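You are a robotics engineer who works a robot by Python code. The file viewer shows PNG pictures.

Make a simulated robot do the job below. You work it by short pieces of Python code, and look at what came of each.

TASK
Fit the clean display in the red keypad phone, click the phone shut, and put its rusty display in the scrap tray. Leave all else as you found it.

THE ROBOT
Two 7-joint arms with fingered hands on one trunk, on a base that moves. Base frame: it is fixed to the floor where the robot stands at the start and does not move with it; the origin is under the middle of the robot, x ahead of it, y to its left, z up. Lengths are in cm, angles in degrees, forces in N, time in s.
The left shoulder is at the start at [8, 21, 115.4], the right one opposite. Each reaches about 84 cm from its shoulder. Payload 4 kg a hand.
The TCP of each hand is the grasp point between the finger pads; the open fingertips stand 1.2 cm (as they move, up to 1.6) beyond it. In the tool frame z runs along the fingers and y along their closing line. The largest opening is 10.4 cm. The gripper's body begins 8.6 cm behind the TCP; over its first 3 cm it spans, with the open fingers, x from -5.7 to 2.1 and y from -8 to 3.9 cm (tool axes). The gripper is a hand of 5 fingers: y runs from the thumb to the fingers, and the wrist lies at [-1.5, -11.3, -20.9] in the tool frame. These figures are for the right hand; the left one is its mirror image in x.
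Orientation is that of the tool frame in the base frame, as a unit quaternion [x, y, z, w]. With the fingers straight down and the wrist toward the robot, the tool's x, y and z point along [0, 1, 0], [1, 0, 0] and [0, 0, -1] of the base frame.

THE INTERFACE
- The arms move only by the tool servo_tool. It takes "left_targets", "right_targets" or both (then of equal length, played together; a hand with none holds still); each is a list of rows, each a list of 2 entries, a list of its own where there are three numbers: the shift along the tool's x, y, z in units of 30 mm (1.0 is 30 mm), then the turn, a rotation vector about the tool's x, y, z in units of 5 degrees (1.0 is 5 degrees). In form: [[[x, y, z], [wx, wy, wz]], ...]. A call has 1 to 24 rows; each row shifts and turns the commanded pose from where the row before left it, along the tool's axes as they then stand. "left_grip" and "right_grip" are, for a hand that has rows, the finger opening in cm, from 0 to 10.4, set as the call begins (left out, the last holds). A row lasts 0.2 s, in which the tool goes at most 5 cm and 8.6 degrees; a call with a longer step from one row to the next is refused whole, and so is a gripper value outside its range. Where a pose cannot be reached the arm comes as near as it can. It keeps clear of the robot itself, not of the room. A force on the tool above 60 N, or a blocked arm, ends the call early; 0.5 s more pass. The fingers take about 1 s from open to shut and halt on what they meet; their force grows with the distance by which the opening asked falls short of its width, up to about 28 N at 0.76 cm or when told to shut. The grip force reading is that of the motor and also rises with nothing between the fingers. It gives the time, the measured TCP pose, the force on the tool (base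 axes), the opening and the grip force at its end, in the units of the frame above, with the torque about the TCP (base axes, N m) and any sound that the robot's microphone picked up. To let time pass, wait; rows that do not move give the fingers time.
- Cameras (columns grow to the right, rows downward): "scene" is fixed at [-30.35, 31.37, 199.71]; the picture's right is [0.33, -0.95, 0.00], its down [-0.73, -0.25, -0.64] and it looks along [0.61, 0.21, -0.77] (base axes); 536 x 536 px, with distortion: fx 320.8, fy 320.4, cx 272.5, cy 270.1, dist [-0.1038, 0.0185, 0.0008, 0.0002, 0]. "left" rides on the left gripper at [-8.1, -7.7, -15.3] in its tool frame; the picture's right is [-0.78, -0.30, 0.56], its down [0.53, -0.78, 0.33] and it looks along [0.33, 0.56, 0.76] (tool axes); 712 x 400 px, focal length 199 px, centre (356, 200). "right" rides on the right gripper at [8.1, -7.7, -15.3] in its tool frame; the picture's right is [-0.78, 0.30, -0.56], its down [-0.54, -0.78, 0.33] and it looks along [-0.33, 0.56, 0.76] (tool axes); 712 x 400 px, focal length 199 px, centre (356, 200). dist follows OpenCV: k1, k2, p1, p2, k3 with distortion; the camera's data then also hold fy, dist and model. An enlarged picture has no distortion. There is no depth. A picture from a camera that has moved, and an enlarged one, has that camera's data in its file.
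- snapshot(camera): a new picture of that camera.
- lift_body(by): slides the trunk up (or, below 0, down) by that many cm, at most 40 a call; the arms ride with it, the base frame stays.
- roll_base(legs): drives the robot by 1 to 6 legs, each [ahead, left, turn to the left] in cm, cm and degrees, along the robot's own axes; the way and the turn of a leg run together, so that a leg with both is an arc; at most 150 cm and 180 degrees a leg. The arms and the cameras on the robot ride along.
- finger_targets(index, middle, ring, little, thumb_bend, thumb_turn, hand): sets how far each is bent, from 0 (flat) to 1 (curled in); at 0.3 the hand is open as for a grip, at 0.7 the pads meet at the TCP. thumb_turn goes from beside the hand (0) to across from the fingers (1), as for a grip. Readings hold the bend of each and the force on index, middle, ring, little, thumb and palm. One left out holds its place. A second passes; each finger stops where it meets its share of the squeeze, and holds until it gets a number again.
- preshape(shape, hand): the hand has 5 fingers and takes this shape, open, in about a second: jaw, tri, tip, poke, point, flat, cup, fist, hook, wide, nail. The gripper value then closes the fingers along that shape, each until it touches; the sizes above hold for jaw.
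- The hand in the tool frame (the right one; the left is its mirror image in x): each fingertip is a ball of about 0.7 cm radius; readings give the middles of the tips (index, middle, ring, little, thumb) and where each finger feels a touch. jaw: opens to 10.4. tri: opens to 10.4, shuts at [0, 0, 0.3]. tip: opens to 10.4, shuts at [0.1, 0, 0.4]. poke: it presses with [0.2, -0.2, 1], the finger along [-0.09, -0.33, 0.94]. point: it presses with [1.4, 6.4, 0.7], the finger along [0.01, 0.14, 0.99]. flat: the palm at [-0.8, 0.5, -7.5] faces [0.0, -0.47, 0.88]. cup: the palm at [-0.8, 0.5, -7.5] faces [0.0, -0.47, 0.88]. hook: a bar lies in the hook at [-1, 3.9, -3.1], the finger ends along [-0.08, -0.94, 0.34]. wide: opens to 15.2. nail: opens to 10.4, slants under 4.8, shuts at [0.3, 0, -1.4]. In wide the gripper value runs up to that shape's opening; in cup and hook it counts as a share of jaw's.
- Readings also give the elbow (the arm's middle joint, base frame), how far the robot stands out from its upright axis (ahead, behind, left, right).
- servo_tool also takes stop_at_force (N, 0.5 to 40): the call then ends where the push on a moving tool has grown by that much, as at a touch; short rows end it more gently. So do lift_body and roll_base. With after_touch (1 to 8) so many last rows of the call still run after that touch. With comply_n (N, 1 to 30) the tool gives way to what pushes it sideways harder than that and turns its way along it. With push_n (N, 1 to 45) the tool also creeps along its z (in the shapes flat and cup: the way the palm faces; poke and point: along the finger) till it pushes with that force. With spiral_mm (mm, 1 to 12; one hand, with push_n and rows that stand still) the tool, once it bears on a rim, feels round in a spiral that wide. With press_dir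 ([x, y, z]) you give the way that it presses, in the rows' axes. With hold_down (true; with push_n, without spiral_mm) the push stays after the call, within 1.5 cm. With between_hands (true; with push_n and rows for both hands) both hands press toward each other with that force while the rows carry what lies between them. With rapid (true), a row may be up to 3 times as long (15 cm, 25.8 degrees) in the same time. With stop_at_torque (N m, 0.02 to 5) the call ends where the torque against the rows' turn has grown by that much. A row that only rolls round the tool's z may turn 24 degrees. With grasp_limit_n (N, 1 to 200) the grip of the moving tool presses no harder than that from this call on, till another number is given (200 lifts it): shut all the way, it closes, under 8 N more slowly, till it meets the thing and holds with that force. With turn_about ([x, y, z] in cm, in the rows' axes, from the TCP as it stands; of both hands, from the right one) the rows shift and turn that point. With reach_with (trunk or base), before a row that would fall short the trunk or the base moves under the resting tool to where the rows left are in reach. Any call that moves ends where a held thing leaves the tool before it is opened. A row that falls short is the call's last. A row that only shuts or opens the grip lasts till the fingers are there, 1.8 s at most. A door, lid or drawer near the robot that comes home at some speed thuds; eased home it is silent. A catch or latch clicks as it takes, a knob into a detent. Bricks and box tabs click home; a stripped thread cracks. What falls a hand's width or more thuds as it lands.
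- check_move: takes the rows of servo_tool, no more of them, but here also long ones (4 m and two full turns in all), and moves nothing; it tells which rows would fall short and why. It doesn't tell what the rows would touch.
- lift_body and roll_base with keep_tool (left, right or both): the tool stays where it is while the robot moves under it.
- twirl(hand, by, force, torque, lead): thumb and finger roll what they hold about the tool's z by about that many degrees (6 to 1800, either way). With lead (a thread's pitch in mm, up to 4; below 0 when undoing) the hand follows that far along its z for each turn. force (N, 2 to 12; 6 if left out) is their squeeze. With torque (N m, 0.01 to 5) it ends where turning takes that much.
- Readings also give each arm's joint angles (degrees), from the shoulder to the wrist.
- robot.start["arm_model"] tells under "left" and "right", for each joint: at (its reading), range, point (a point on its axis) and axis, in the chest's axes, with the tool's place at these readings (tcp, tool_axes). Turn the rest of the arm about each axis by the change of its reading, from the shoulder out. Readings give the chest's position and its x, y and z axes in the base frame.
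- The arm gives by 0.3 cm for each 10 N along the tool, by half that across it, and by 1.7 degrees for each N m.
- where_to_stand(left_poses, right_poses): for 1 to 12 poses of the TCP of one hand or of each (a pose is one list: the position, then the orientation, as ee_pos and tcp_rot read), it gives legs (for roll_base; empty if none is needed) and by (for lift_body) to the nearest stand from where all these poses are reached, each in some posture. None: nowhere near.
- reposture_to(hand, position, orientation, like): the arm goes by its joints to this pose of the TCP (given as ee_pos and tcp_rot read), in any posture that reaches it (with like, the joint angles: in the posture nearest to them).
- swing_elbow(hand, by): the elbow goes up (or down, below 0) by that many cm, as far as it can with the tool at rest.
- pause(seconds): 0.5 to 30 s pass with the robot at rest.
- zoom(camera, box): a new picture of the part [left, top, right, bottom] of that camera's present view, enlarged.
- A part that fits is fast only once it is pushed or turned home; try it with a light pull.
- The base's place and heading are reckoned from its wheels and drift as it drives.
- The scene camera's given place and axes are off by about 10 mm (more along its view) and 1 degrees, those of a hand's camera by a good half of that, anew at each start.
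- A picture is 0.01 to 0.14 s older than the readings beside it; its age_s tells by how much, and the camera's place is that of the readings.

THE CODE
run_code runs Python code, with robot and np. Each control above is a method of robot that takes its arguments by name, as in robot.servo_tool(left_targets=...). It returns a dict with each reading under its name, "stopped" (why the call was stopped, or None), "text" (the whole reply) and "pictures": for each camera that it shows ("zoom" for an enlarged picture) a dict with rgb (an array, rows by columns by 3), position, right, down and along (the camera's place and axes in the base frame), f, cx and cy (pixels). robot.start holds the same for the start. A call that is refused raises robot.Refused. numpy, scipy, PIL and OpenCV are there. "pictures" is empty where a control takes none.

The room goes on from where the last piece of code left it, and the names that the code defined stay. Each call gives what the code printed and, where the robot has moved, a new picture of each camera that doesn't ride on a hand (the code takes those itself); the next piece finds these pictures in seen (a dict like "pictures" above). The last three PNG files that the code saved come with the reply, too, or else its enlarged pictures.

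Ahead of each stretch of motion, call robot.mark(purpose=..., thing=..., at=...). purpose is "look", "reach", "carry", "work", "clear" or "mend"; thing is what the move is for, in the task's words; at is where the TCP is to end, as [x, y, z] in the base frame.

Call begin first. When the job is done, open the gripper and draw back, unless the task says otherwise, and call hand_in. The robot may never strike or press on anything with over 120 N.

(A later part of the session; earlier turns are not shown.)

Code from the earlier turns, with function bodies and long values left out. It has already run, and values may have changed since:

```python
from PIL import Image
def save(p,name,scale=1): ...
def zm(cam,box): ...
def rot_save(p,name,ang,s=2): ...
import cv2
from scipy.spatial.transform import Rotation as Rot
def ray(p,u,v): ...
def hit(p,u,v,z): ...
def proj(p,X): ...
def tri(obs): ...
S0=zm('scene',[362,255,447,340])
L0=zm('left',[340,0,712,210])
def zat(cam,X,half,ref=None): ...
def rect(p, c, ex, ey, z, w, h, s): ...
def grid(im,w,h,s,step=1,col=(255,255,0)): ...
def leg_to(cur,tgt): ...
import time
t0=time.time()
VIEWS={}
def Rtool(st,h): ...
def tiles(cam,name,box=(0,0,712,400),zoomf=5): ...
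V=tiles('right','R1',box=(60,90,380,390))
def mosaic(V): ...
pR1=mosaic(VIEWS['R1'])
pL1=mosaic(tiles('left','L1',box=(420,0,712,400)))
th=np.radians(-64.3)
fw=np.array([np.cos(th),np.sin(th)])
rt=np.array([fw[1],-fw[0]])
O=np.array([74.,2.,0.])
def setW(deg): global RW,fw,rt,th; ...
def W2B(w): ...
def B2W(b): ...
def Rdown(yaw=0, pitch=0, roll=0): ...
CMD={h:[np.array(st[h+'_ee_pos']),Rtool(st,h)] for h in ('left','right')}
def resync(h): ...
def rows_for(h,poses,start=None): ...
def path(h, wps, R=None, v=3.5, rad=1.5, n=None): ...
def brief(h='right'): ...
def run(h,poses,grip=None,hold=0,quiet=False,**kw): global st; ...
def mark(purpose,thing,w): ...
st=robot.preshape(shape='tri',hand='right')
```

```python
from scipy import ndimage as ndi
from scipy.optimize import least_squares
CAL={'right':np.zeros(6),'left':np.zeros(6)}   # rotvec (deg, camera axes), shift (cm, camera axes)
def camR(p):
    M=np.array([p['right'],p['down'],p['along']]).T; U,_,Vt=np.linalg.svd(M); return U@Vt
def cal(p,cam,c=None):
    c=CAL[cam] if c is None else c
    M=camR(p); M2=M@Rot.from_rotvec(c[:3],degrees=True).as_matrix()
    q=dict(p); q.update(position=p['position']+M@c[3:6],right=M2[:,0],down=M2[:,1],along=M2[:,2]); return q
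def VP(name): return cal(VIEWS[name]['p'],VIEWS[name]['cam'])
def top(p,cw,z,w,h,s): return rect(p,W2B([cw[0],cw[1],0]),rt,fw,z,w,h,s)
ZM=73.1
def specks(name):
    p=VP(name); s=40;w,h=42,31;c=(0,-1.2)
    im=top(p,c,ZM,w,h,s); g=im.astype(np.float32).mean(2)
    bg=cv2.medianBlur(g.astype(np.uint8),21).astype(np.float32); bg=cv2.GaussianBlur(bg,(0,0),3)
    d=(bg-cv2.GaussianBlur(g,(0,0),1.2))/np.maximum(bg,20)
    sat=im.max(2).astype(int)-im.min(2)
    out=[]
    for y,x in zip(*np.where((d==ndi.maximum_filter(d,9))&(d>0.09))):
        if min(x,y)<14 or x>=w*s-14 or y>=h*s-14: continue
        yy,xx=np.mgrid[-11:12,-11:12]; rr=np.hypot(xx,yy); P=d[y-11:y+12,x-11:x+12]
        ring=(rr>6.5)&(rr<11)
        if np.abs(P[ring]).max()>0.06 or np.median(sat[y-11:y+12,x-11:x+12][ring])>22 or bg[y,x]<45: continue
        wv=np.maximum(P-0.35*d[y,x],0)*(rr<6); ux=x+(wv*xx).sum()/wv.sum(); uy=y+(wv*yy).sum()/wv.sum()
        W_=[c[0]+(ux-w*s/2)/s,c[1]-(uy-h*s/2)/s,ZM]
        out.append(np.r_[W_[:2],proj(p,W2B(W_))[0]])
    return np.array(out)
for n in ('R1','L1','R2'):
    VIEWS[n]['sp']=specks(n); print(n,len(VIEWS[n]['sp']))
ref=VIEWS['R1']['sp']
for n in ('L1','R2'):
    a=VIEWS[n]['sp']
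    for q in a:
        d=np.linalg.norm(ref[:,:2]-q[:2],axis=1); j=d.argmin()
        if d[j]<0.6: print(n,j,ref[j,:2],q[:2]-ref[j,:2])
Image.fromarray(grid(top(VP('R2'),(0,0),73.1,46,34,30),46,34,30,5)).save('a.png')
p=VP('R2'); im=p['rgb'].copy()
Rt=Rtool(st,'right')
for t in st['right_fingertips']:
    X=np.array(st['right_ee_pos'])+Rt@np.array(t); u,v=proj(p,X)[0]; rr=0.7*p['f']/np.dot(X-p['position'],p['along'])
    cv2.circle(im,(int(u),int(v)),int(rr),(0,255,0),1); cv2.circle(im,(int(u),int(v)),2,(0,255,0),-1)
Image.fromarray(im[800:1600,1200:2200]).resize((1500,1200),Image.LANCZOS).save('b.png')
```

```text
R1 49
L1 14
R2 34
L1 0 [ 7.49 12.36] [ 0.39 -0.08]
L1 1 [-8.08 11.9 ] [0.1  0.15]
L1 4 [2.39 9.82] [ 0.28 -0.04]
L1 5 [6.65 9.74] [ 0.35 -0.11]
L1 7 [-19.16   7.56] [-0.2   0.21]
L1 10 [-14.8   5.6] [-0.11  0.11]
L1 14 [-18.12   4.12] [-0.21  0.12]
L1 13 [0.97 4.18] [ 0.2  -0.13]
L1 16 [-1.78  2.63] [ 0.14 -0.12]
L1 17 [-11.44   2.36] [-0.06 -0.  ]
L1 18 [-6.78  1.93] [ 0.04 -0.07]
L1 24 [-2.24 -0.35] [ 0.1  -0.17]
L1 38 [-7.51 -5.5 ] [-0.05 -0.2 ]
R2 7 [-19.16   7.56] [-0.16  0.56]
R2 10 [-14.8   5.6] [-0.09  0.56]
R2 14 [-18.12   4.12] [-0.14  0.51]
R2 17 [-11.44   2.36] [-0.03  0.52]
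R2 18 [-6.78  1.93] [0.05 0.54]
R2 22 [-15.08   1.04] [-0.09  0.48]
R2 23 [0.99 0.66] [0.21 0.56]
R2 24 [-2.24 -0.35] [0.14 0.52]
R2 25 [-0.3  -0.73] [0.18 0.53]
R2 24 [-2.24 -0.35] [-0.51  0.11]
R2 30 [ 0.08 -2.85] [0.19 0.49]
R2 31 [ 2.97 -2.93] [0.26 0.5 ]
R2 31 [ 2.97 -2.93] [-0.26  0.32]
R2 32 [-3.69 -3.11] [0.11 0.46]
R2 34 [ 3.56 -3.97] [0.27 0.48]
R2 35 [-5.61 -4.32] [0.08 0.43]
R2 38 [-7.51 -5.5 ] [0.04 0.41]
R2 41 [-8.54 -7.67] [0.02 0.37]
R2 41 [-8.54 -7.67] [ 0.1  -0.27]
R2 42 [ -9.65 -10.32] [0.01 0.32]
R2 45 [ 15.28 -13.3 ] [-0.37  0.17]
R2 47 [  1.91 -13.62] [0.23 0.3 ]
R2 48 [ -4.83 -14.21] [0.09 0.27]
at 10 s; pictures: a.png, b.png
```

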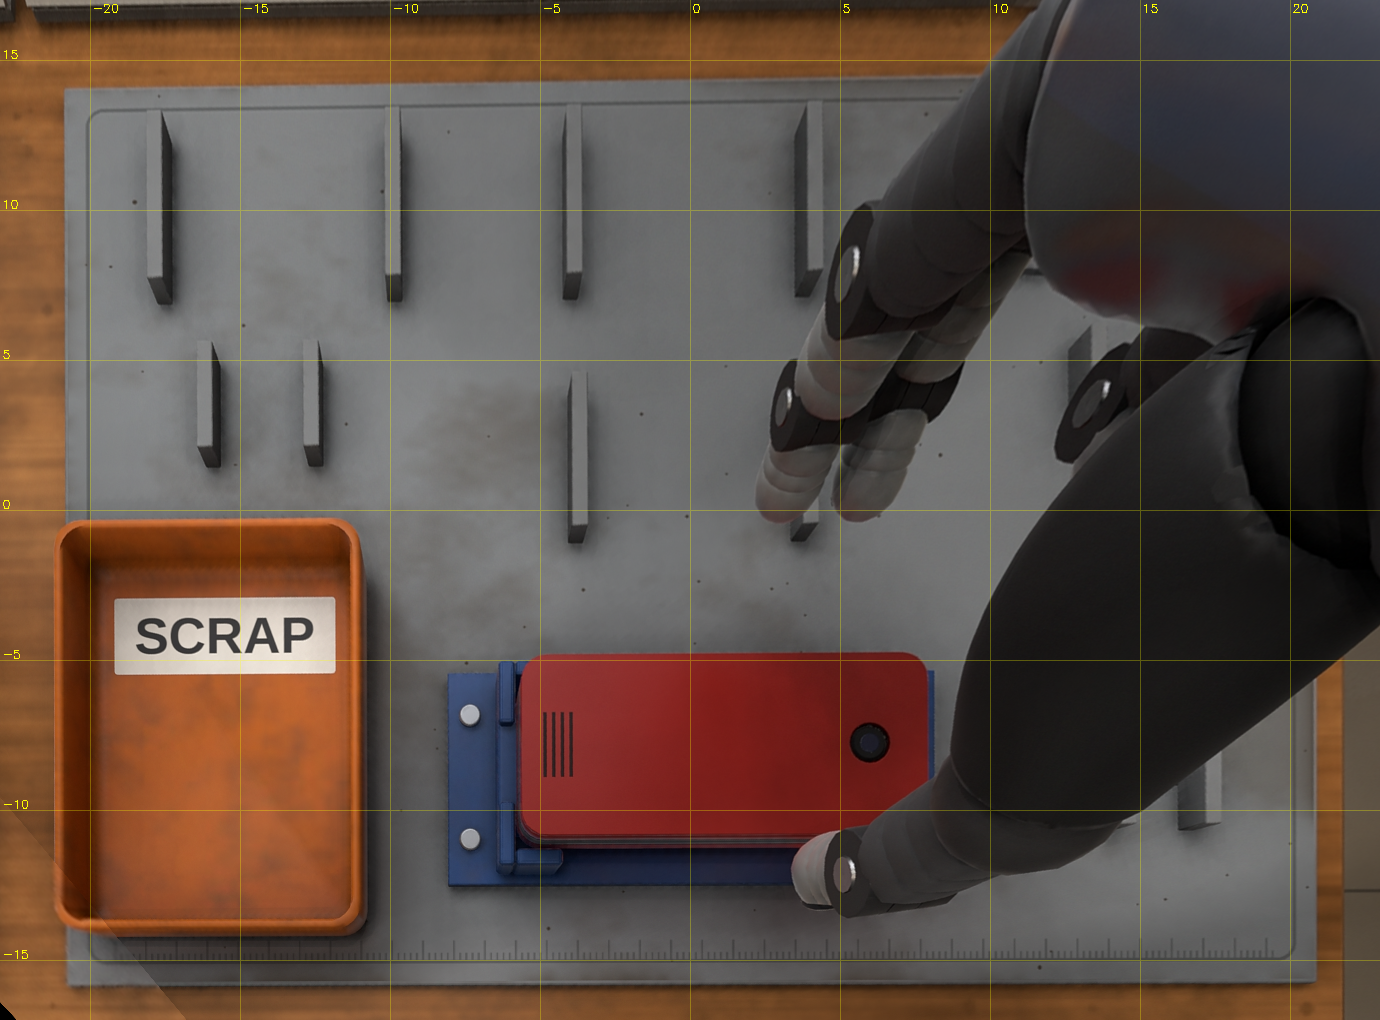

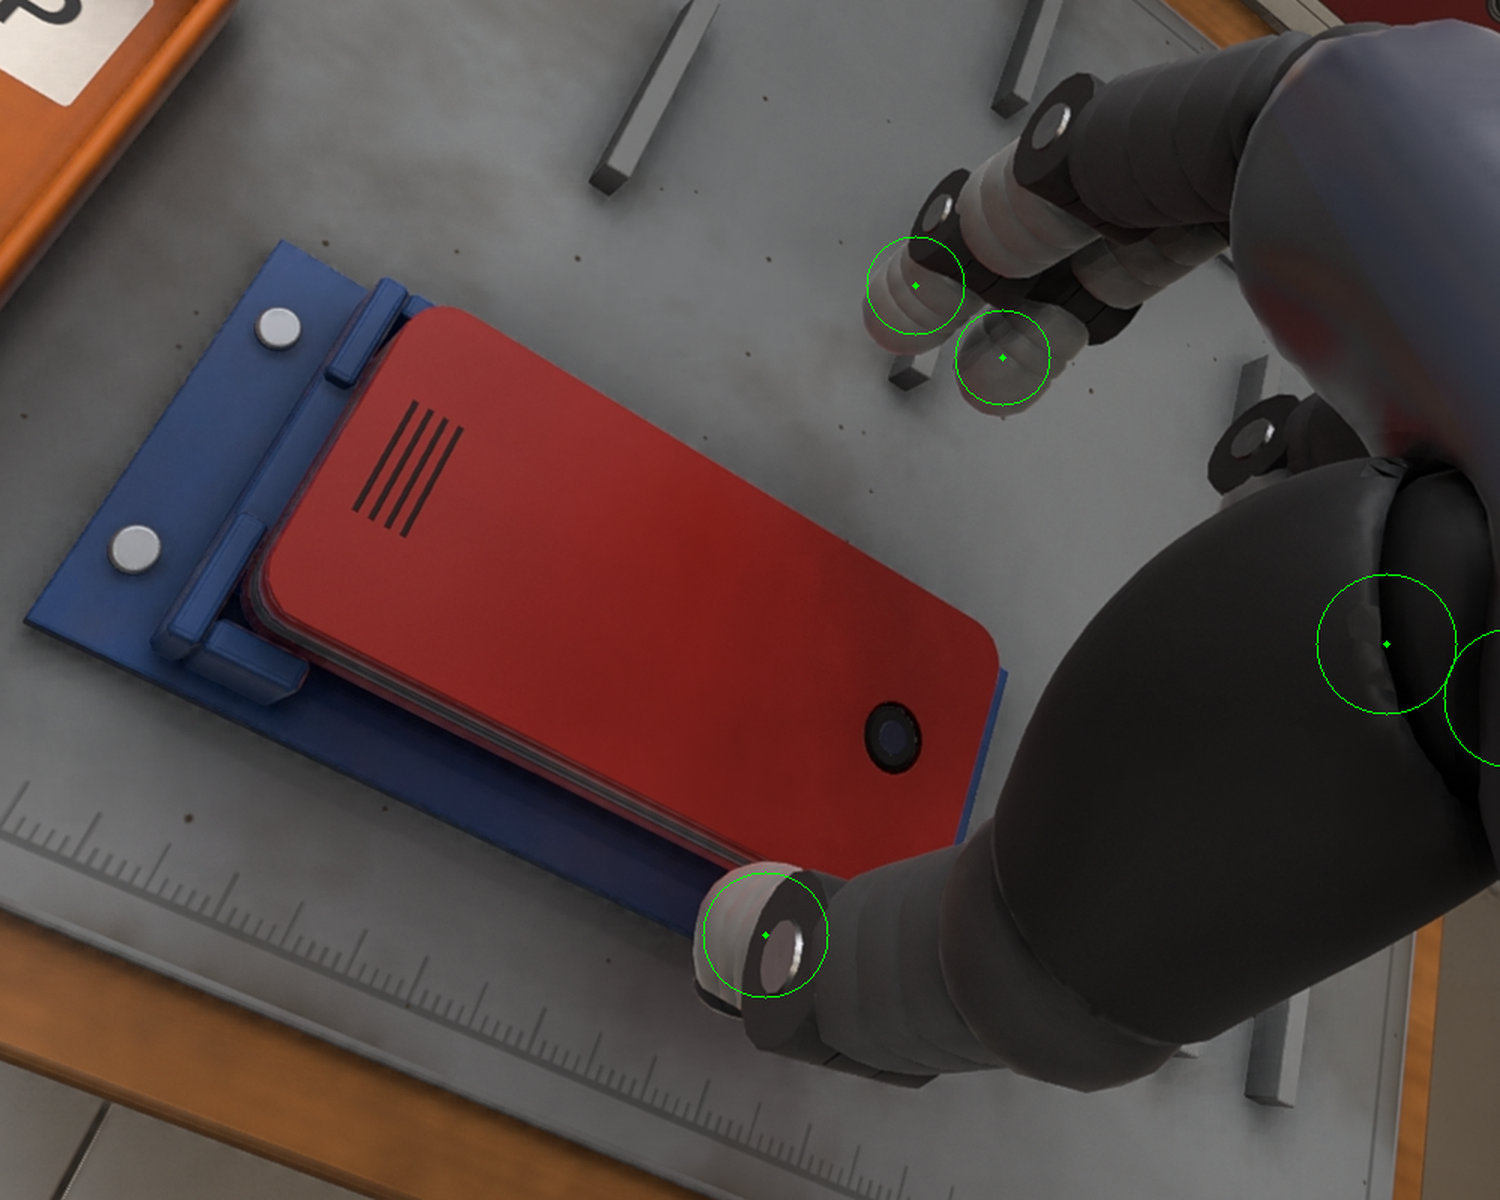

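```python
def match(a,ref,tol0=0.9):
    best=None
    for q in a:
        for r_ in ref:
            d=r_[:2]-q[:2]
            if np.linalg.norm(d)>tol0: continue
            D=np.linalg.norm((a[:,None,:2]+d)-ref[None,:,:2],axis=2); n=(D.min(1)<0.15).sum()
            if best is None or n>best[0]: best=(n,d)
    xy=a[:,:2]+best[1]
    for tol in (0.15,0.12,0.1,0.06):
        D=np.linalg.norm(xy[:,None]-ref[None,:,:2],axis=2); i=np.where(D.min(1)<tol)[0]; j=D.argmin(1)[i]
        if len(i)>=8: H,_=cv2.findHomography(a[i,:2],ref[j,:2],0); xy=cv2.perspectiveTransform(a[None,:,:2],H)[0]
        else:
            A=np.linalg.lstsq(np.c_[a[i,:2],np.ones(len(i))],ref[j,:2],rcond=None)[0]; xy=np.c_[a[:,:2],np.ones(len(a))]@A
    D=np.linalg.norm(xy[:,None]-ref[None,:,:2],axis=2); i=np.where(D.min(1)<0.05)[0]
    return i,D.argmin(1)[i],D.min(1)[i]
for n in ('L1','R2'):
    i,j,d=match(VIEWS[n]['sp'],ref); print(n,len(i),d.mean(),d.max())
# ruler ticks
def ticks(name,b):
    p=VP(name); s=80
    im=top(p,(0,b),ZM,38,0.15,s).astype(np.float32).mean((0,2)); d=ndi.median_filter(im,41)-ndi.gaussian_filter1d(im,1.5)
    xs=[x for x in range(6,len(d)-6) if d[x]==d[max(0,x-30):x+30].max() and d[x]>4]
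    out=[]
    for x in xs:
        w=np.maximum(d[x-5:x+6]-d[x]*.3,0); a=(x+(w*np.arange(-5,6)).sum()/w.sum()-38*s/2)/s
        out.append(np.r_[a,proj(p,W2B([a,b,ZM]))[0]])
    return np.array(out)
t1=ticks('R1',-14.72); t2=ticks('R2',-14.5)
print(t1[:,0]); print(t2[:,0])
```

```text
L1 13 0.0013757475023156085 0.0037952996894741052
R2 32 0.0016829892823374331 0.00464932234071445
[-16.1  -15.41 -10.96  -9.95  -8.93  -7.92  -6.91  -5.89  -4.88  -3.87  -2.85  -1.84  -0.82   0.19   1.21   2.23   3.25   4.26   5.28   6.3    7.32
   8.34   9.36  10.38  11.4   12.43  13.44  14.47  15.49  16.51  17.54  18.56]
[-18.15 -17.13 -16.1  -15.52 -15.08 -14.06 -13.03 -12.   -10.98  -9.95  -8.91  -7.88  -6.85  -5.82  -4.79  -3.75  -2.72  -1.69  -0.65   0.39   1.43
   2.47   3.5    4.55   5.59   6.63   7.67   8.71   9.76  10.8   11.85  12.9   13.94  14.99  16.04  17.09  18.15]
at 10 s; pictures: none, as the robot has not moved
```

```python
def good(t,lo):
    a=t[:,0]; k=np.round((a-a[np.argmin(abs(a-lo))])/np.median(np.diff(a))); pf=np.polyval(np.polyfit(k,a,2),k); m=abs(pf-a)<0.15
    pf=np.polyval(np.polyfit(k[m],a[m],2),k); m=abs(pf-a)<0.03; return t[m],k[m]
T1,k1=good(t1,0.19); T2,k2=good(t2,0.39)
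MAP=ref[:,:2].copy()
OBS={'R1':(np.arange(len(ref)),ref[:,2:])}
for n in ('L1','R2'):
    i,j,d=match(VIEWS[n]['sp'],ref); OBS[n]=(j,VIEWS[n]['sp'][i,2:])
def hitv(p,uv,z):
    uv=np.atleast_2d(uv); d=p['along']+np.outer((uv[:,0]-p['cx'])/p['f'],p['right'])+np.outer((uv[:,1]-p['cy'])/p['f'],p['down'])
    return (p['position']+d*((z-p['position'][2])/d[:,2])[:,None]-O)@RW
def WB(w): return O+np.atleast_2d(w)@RW.T
names=list(OBS)
def res(x,ruler=True):
    c={'right':x[:6],'left':x[6:12]}; z=x[12]; D=x[14:14+6*len(names)].reshape(-1,6); M=x[14+6*len(names):].reshape(-1,2)
    r=[x[:3]/.6,x[3:6]/.4,x[6:9]/.6,x[9:12]/.4,(D[:,:3]/.08).ravel(),(D[:,3:]/.06).ravel()]
    for n,d in zip(names,D):
        V=VIEWS[n]; p=cal(V['p'],None,c[V['cam']]+d); j,uv=OBS[n]
        r.append(((proj(p,WB(np.c_[M[j],np.full(len(j),z)]))-uv)/.15).ravel())
        if ruler and n=='R1': r.append((hitv(p,T1[:,1:],z)[:,0]-k1-x[13])/.01)
        if ruler and n=='R2': r.append((hitv(p,T2[:,1:],z)[:,0]-k2-x[13])/.01)
    return np.concatenate(r)
x0=np.r_[np.zeros(12),73.5,0.2,np.zeros(6*len(names)),MAP.ravel()]
for ru in (False,True):
    so=least_squares(res,x0,args=(ru,),loss='soft_l1'); x=so.x
    print('ruler',ru,'cost',so.cost,len(so.fun),'right',x[:6],'left',x[6:12],'z',x[12]); print(x[14:14+6*len(names)].reshape(-1,6))
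    p=cal(VIEWS['R1']['p'],None,x[:6]+x[14:20]); h=hitv(p,T1[:,1:],x[12]); print(np.polyfit(k1,h[:,0],1).round(4)*1000)
```

```text
ruler False cost 4.2621027360879555 218 right [ 0.03 -0.3   0.43 -0.11 -0.13 -0.24] left [-0.18 -0.13 -0.3   0.29 -0.11  0.06] z 74.0072279675696
[[ 0.04  0.06 -0.   -0.   -0.   -0.03]
 [-0.   -0.   -0.    0.01 -0.    0.  ]
 [-0.04 -0.07  0.01 -0.   -0.    0.02]]
[ 997.9 -348.2]
ruler True cost 5.244187469561549 284 right [ 0.04 -0.3   0.42 -0.1  -0.12 -0.24] left [-0.18 -0.13 -0.31  0.26 -0.1   0.07] z 73.94503358068492
[[ 0.04  0.06 -0.    0.02 -0.01 -0.03]
 [-0.   -0.   -0.    0.   -0.    0.  ]
 [-0.04 -0.07  0.01 -0.02  0.01  0.03]]
[1000.  -323.8]
at 10 s; pictures: none, as the robot has not moved
```

```python
CAL['right']=x[:6].copy(); CAL['left']=x[6:12].copy(); ZM=x[12]
for n,d in zip(names,x[14:14+6*len(names)].reshape(-1,6)): VIEWS[n]['d']=d
MAP=x[14+6*len(names):].reshape(-1,2).copy()
def VP(name):
    V=VIEWS[name]; return cal(V['p'],None,CAL[V['cam']]+V.get('d',np.zeros(6)))
def ball(p,X,r_):
    d=X-p['position']; L=np.linalg.norm(d); d=d/L; a=np.cross(d,[1,0,0]);a/=np.linalg.norm(a);b=np.cross(d,a)
    t=np.linspace(0,2*np.pi,60); return proj(p,X+r_*L/np.sqrt(L*L-r_*r_)*(np.outer(np.cos(t),a)+np.outer(np.sin(t),b)))
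def crop(p,cw,half,k=2,polys=(),hh=None,gam=1.0):
    u,v=proj(p,W2B(cw))[0]; hh=hh or half; u0,v0=int(u-half),int(v-hh)
    M=np.array([[k,0,-k*u0],[0,k,-k*v0]],float); im=cv2.warpAffine(p['rgb'],M,(int(2*half*k),int(2*hh*k)),flags=cv2.INTER_CUBIC)
    if gam!=1: im=(255*(im/255.)**gam).astype(np.uint8)
    for pl in polys:
        cv2.polylines(im,[np.round((pl-[u0,v0])*k*16).astype(np.int32)],True,(0,255,0),1,cv2.LINE_AA,4)
    q=dict(p); q.update(rgb=im,f=p['f']*k,cx=(p['cx']-u0)*k,cy=(p['cy']-v0)*k); return q
def tipballs(p,s=None,idx=(0,1,4),h='right'):
    s=s or st; return [ball(p,np.array(s[h+'_ee_pos'])+Rtool(s,h)@np.array(s[h+'_fingertips'][i]),0.7) for i in idx]
p=VP('R2'); save(crop(p,[0,-9.4,82],330,2,tipballs(p),gam=.7),'a.png')
def tw(obs): 
    X,r_=tri(obs); return B2W(X),r_
# lens and grille from both views
for z in (76.3,76.6,76.9):
    A=top(VP('R1'),(0,-9.4),z,14,7,50); B=top(VP('R2'),(0,-9.4),z,14,7,50)
    s_,_=cv2.phaseCorrelate(A[90:260,80:160,0].astype(np.float32),B[90:260,80:160,0].astype(np.float32)); print(z,s_)
A=top(VP('R1'),(0,-9.4),76.6,16,8,90); B=top(VP('R2'),(0,-9.4),76.6,16,8,90)
Image.fromarray(np.vstack([grid(A,16,8,90),grid(B,16,8,90)])).save('b.png')
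```

```text
76.3 (1.7538408548236788, -16.01597495305883)
76.6 (8.508633910775917, -10.162698060440547)
76.9 (3.7795326757534866, -4.489990745808782)
at 10 s; pictures: a.png, b.png
```

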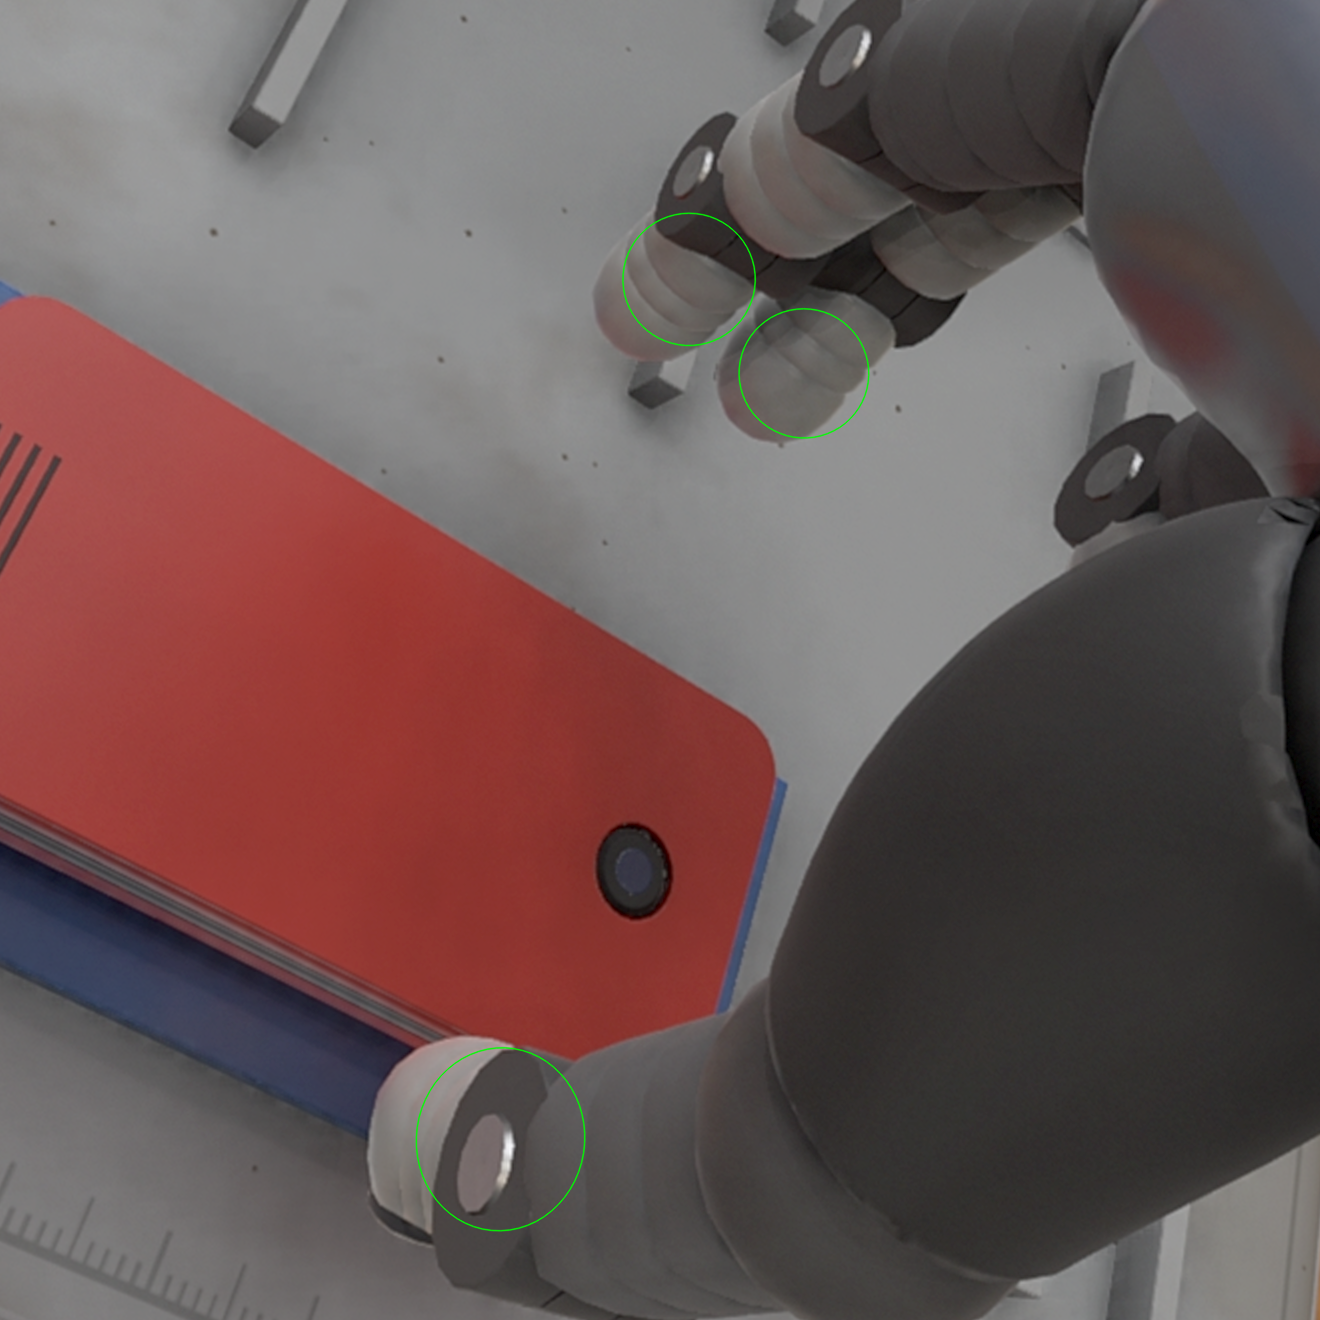

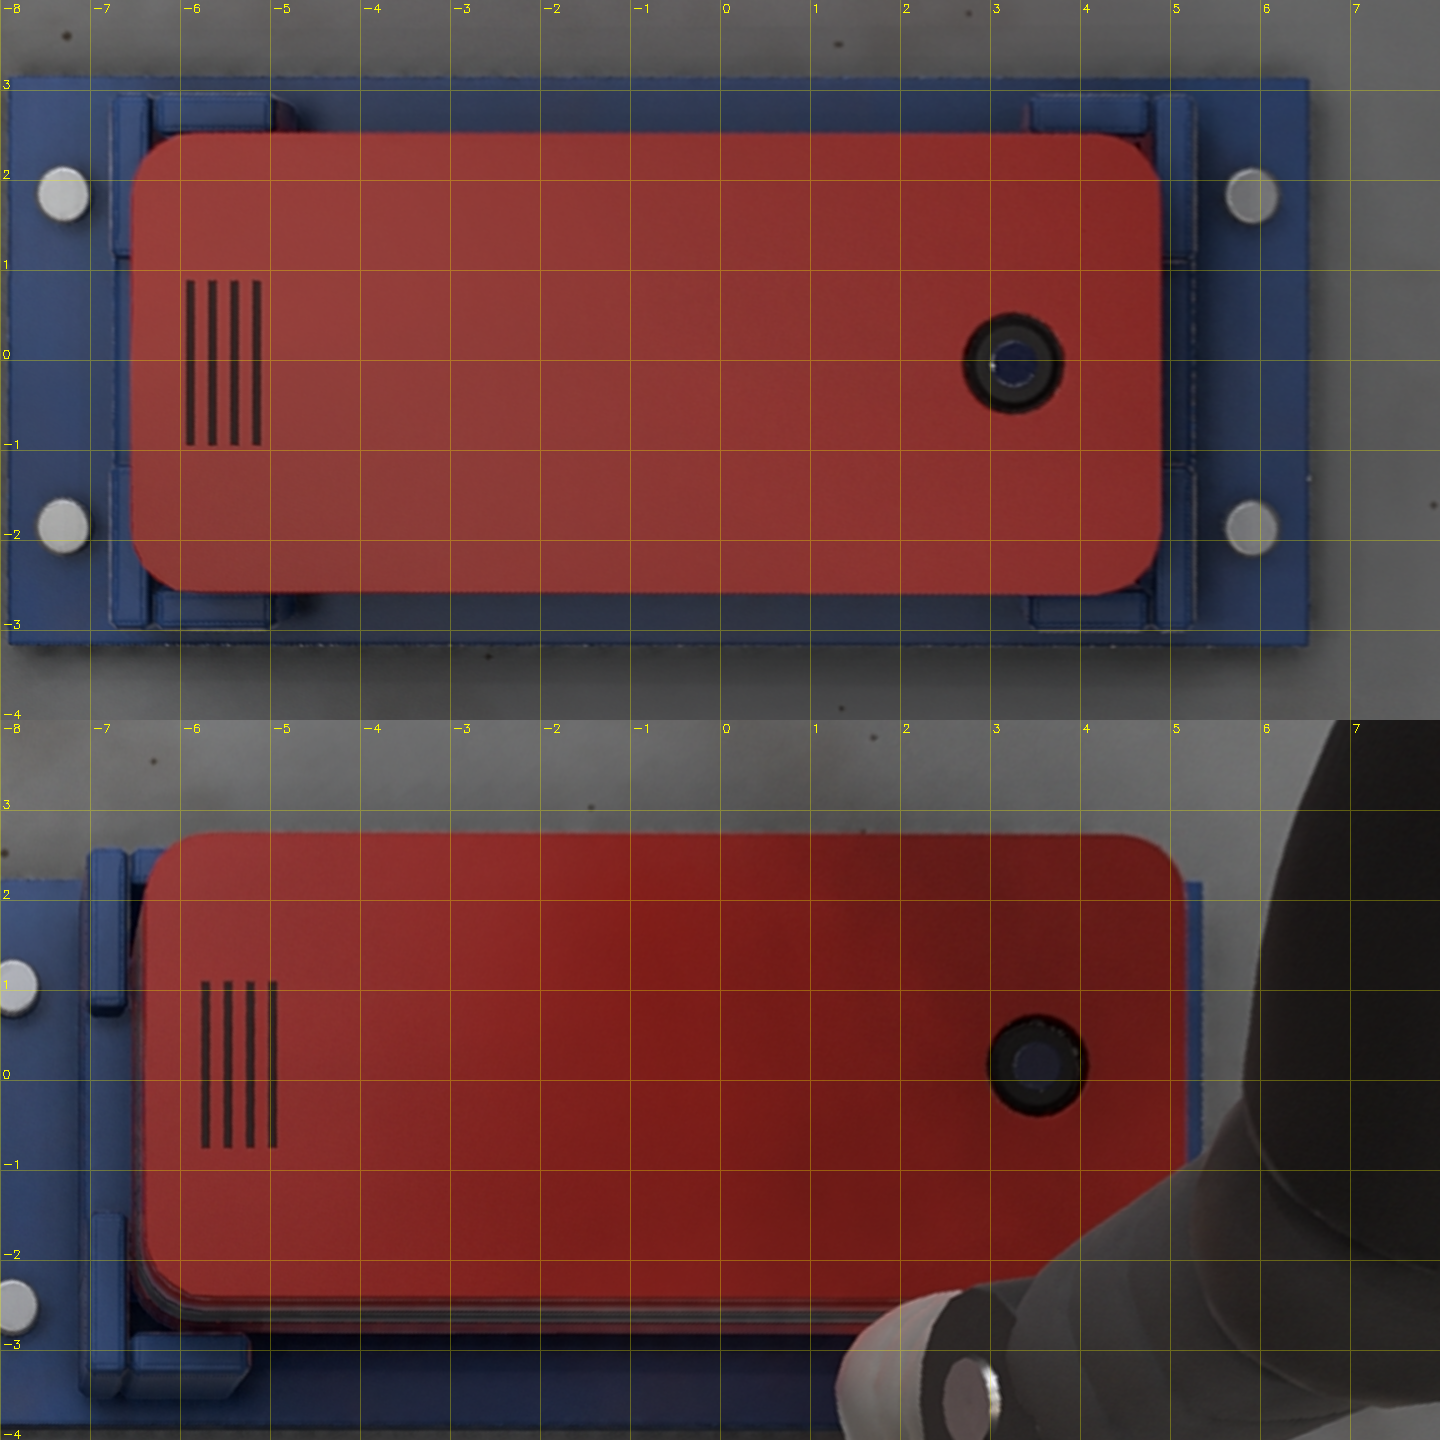

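```python
def findz(n1,n2,cw,w,h,zs,s=80):
    out=[]
    for z in zs:
        a=top(VP(n1),cw,z,w,h,s).astype(np.float32).mean(2); b=top(VP(n2),cw,z,w,h,s).astype(np.float32).mean(2)
        f=lambda g:cv2.GaussianBlur(g,(0,0),2)-cv2.GaussianBlur(g,(0,0),8)
        out.append(np.corrcoef(f(a).ravel(),f(b).ravel())[0,1])
    i=int(np.argmax(out)); return zs[i],out[i]
print('grille',findz('R1','R2',(-5.45,-9.4),1.3,2.3,np.arange(76.8,77.5,.01)))
print('bolt',findz('R1','R2',(-8,-7.4),.9,.9,np.arange(74,75,.01)))
print('rail',findz('R1','R2',(-3.9,3.2),1,1,np.arange(74.2,75.2,.01)))
# re-localise the first left view (L0) on the map
def pnp(p,Xw,uv):
    Xb=WB(np.array(Xw,float)); K=np.array([[p['f'],0,p['cx']],[0,p['f'],p['cy']],[0,0,1]])
    M=camR(p); rv=cv2.Rodrigues(M.T)[0]; tv=(-M.T@p['position']).reshape(3,1)
    ok,rv,tv=cv2.solvePnP(Xb,np.array(uv,float),K,None,rv,tv,True); M=cv2.Rodrigues(rv)[0].T
    q=dict(p); q.update(position=(-M@tv).ravel(),right=M[:,0],down=M[:,1],along=M[:,2]); return q
VIEWS['L0']=dict(p=L0,cam='left')
p0=VP('L0')
print(B2W(p0['position']))
A=top(VP('R1'),(0,-9.4),77.14,18,8,80); B=top(VP('R2'),(0,-9.4),77.14,18,8,80)
Image.fromarray(np.vstack([grid(A,18,8,80),grid(B,18,8,80)])).save('a.png')
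Image.fromarray(grid(top(p0,(0,0),73.2,46,34,30),46,34,30,5)).save('b.png')
```

```text
grille (np.float64(77.12000000000016), np.float64(0.9983511364981794))
bolt (np.float64(74.51000000000026), np.float64(0.9670846851424678))
rail (np.float64(74.72000000000027), np.float64(0.73933396790402))
[ 20.47 -27.33 103.19]
at 10 s; pictures: a.png, b.png
```

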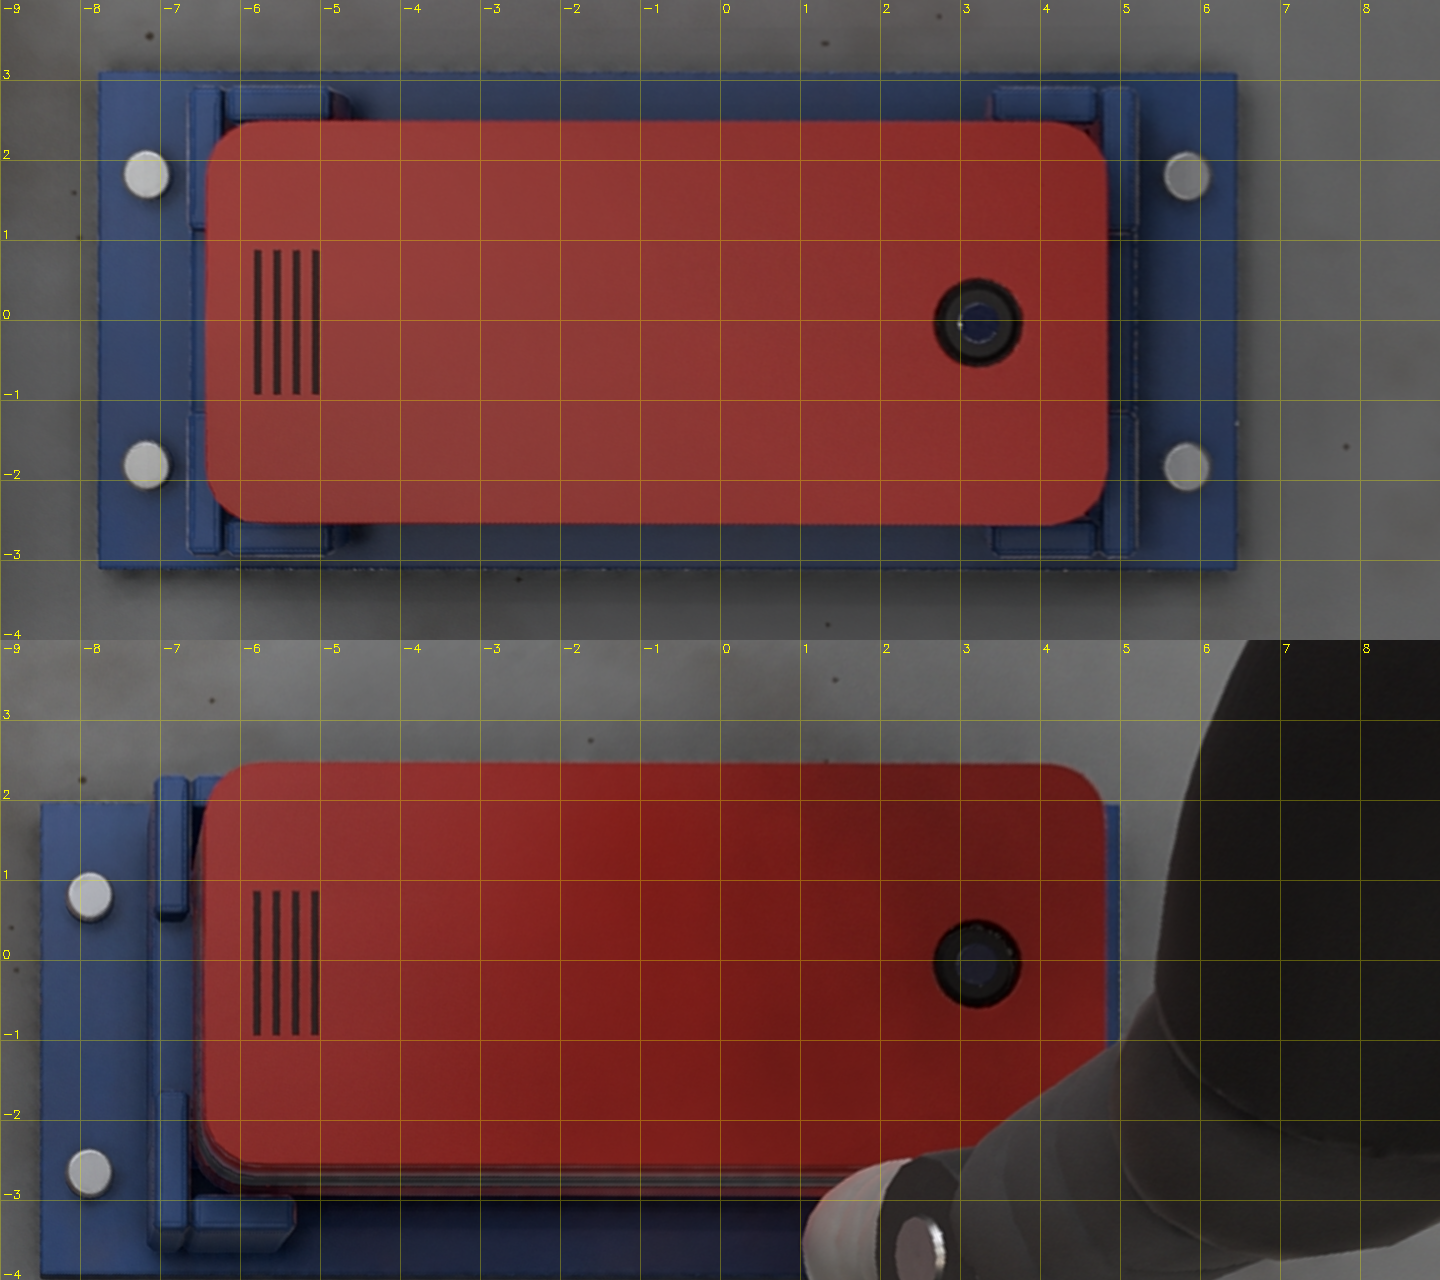

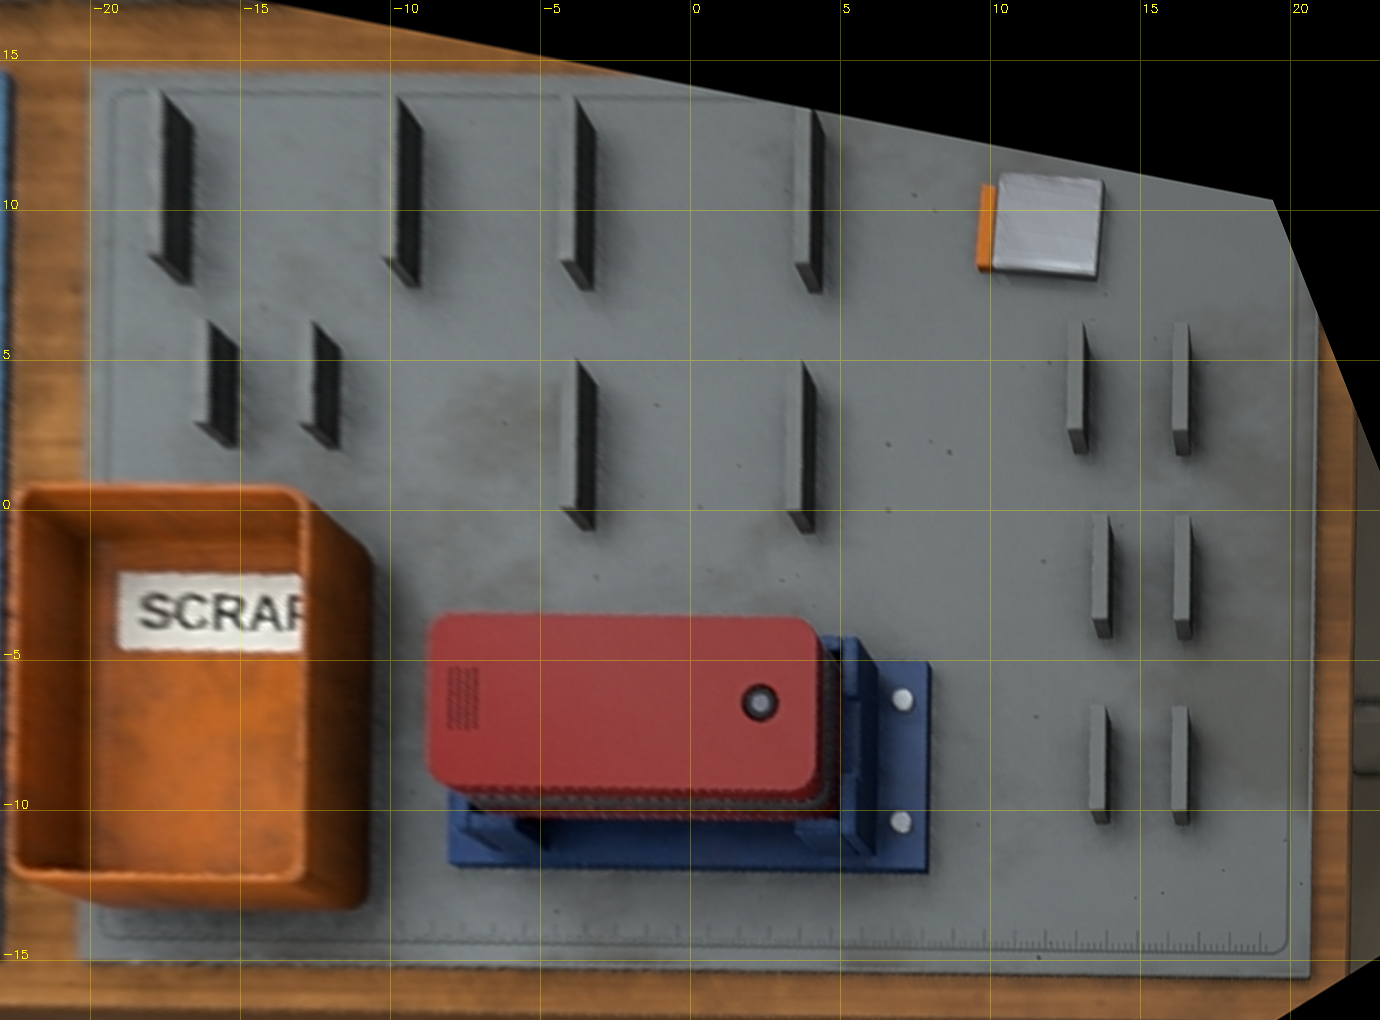

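```python
Sz=zm('scene',[362,255,447,340]); save(Sz,'a.png',2.5)
Sz2=zm('scene',[375,270,425,320]); save(Sz2,'b.png',2.5)
print(Sz['f'],Sz['cx'],Sz['cy'],S0['f'],S0['cx'],S0['cy'],Sz2['f'],Sz2['cx'],Sz2['cy'])
```

```text
1896.6 -533.3 100.2 1896.6 -533.3 100.2 3249.3 -1049.4 9.4
at 10 s; pictures: a.png, b.png
```

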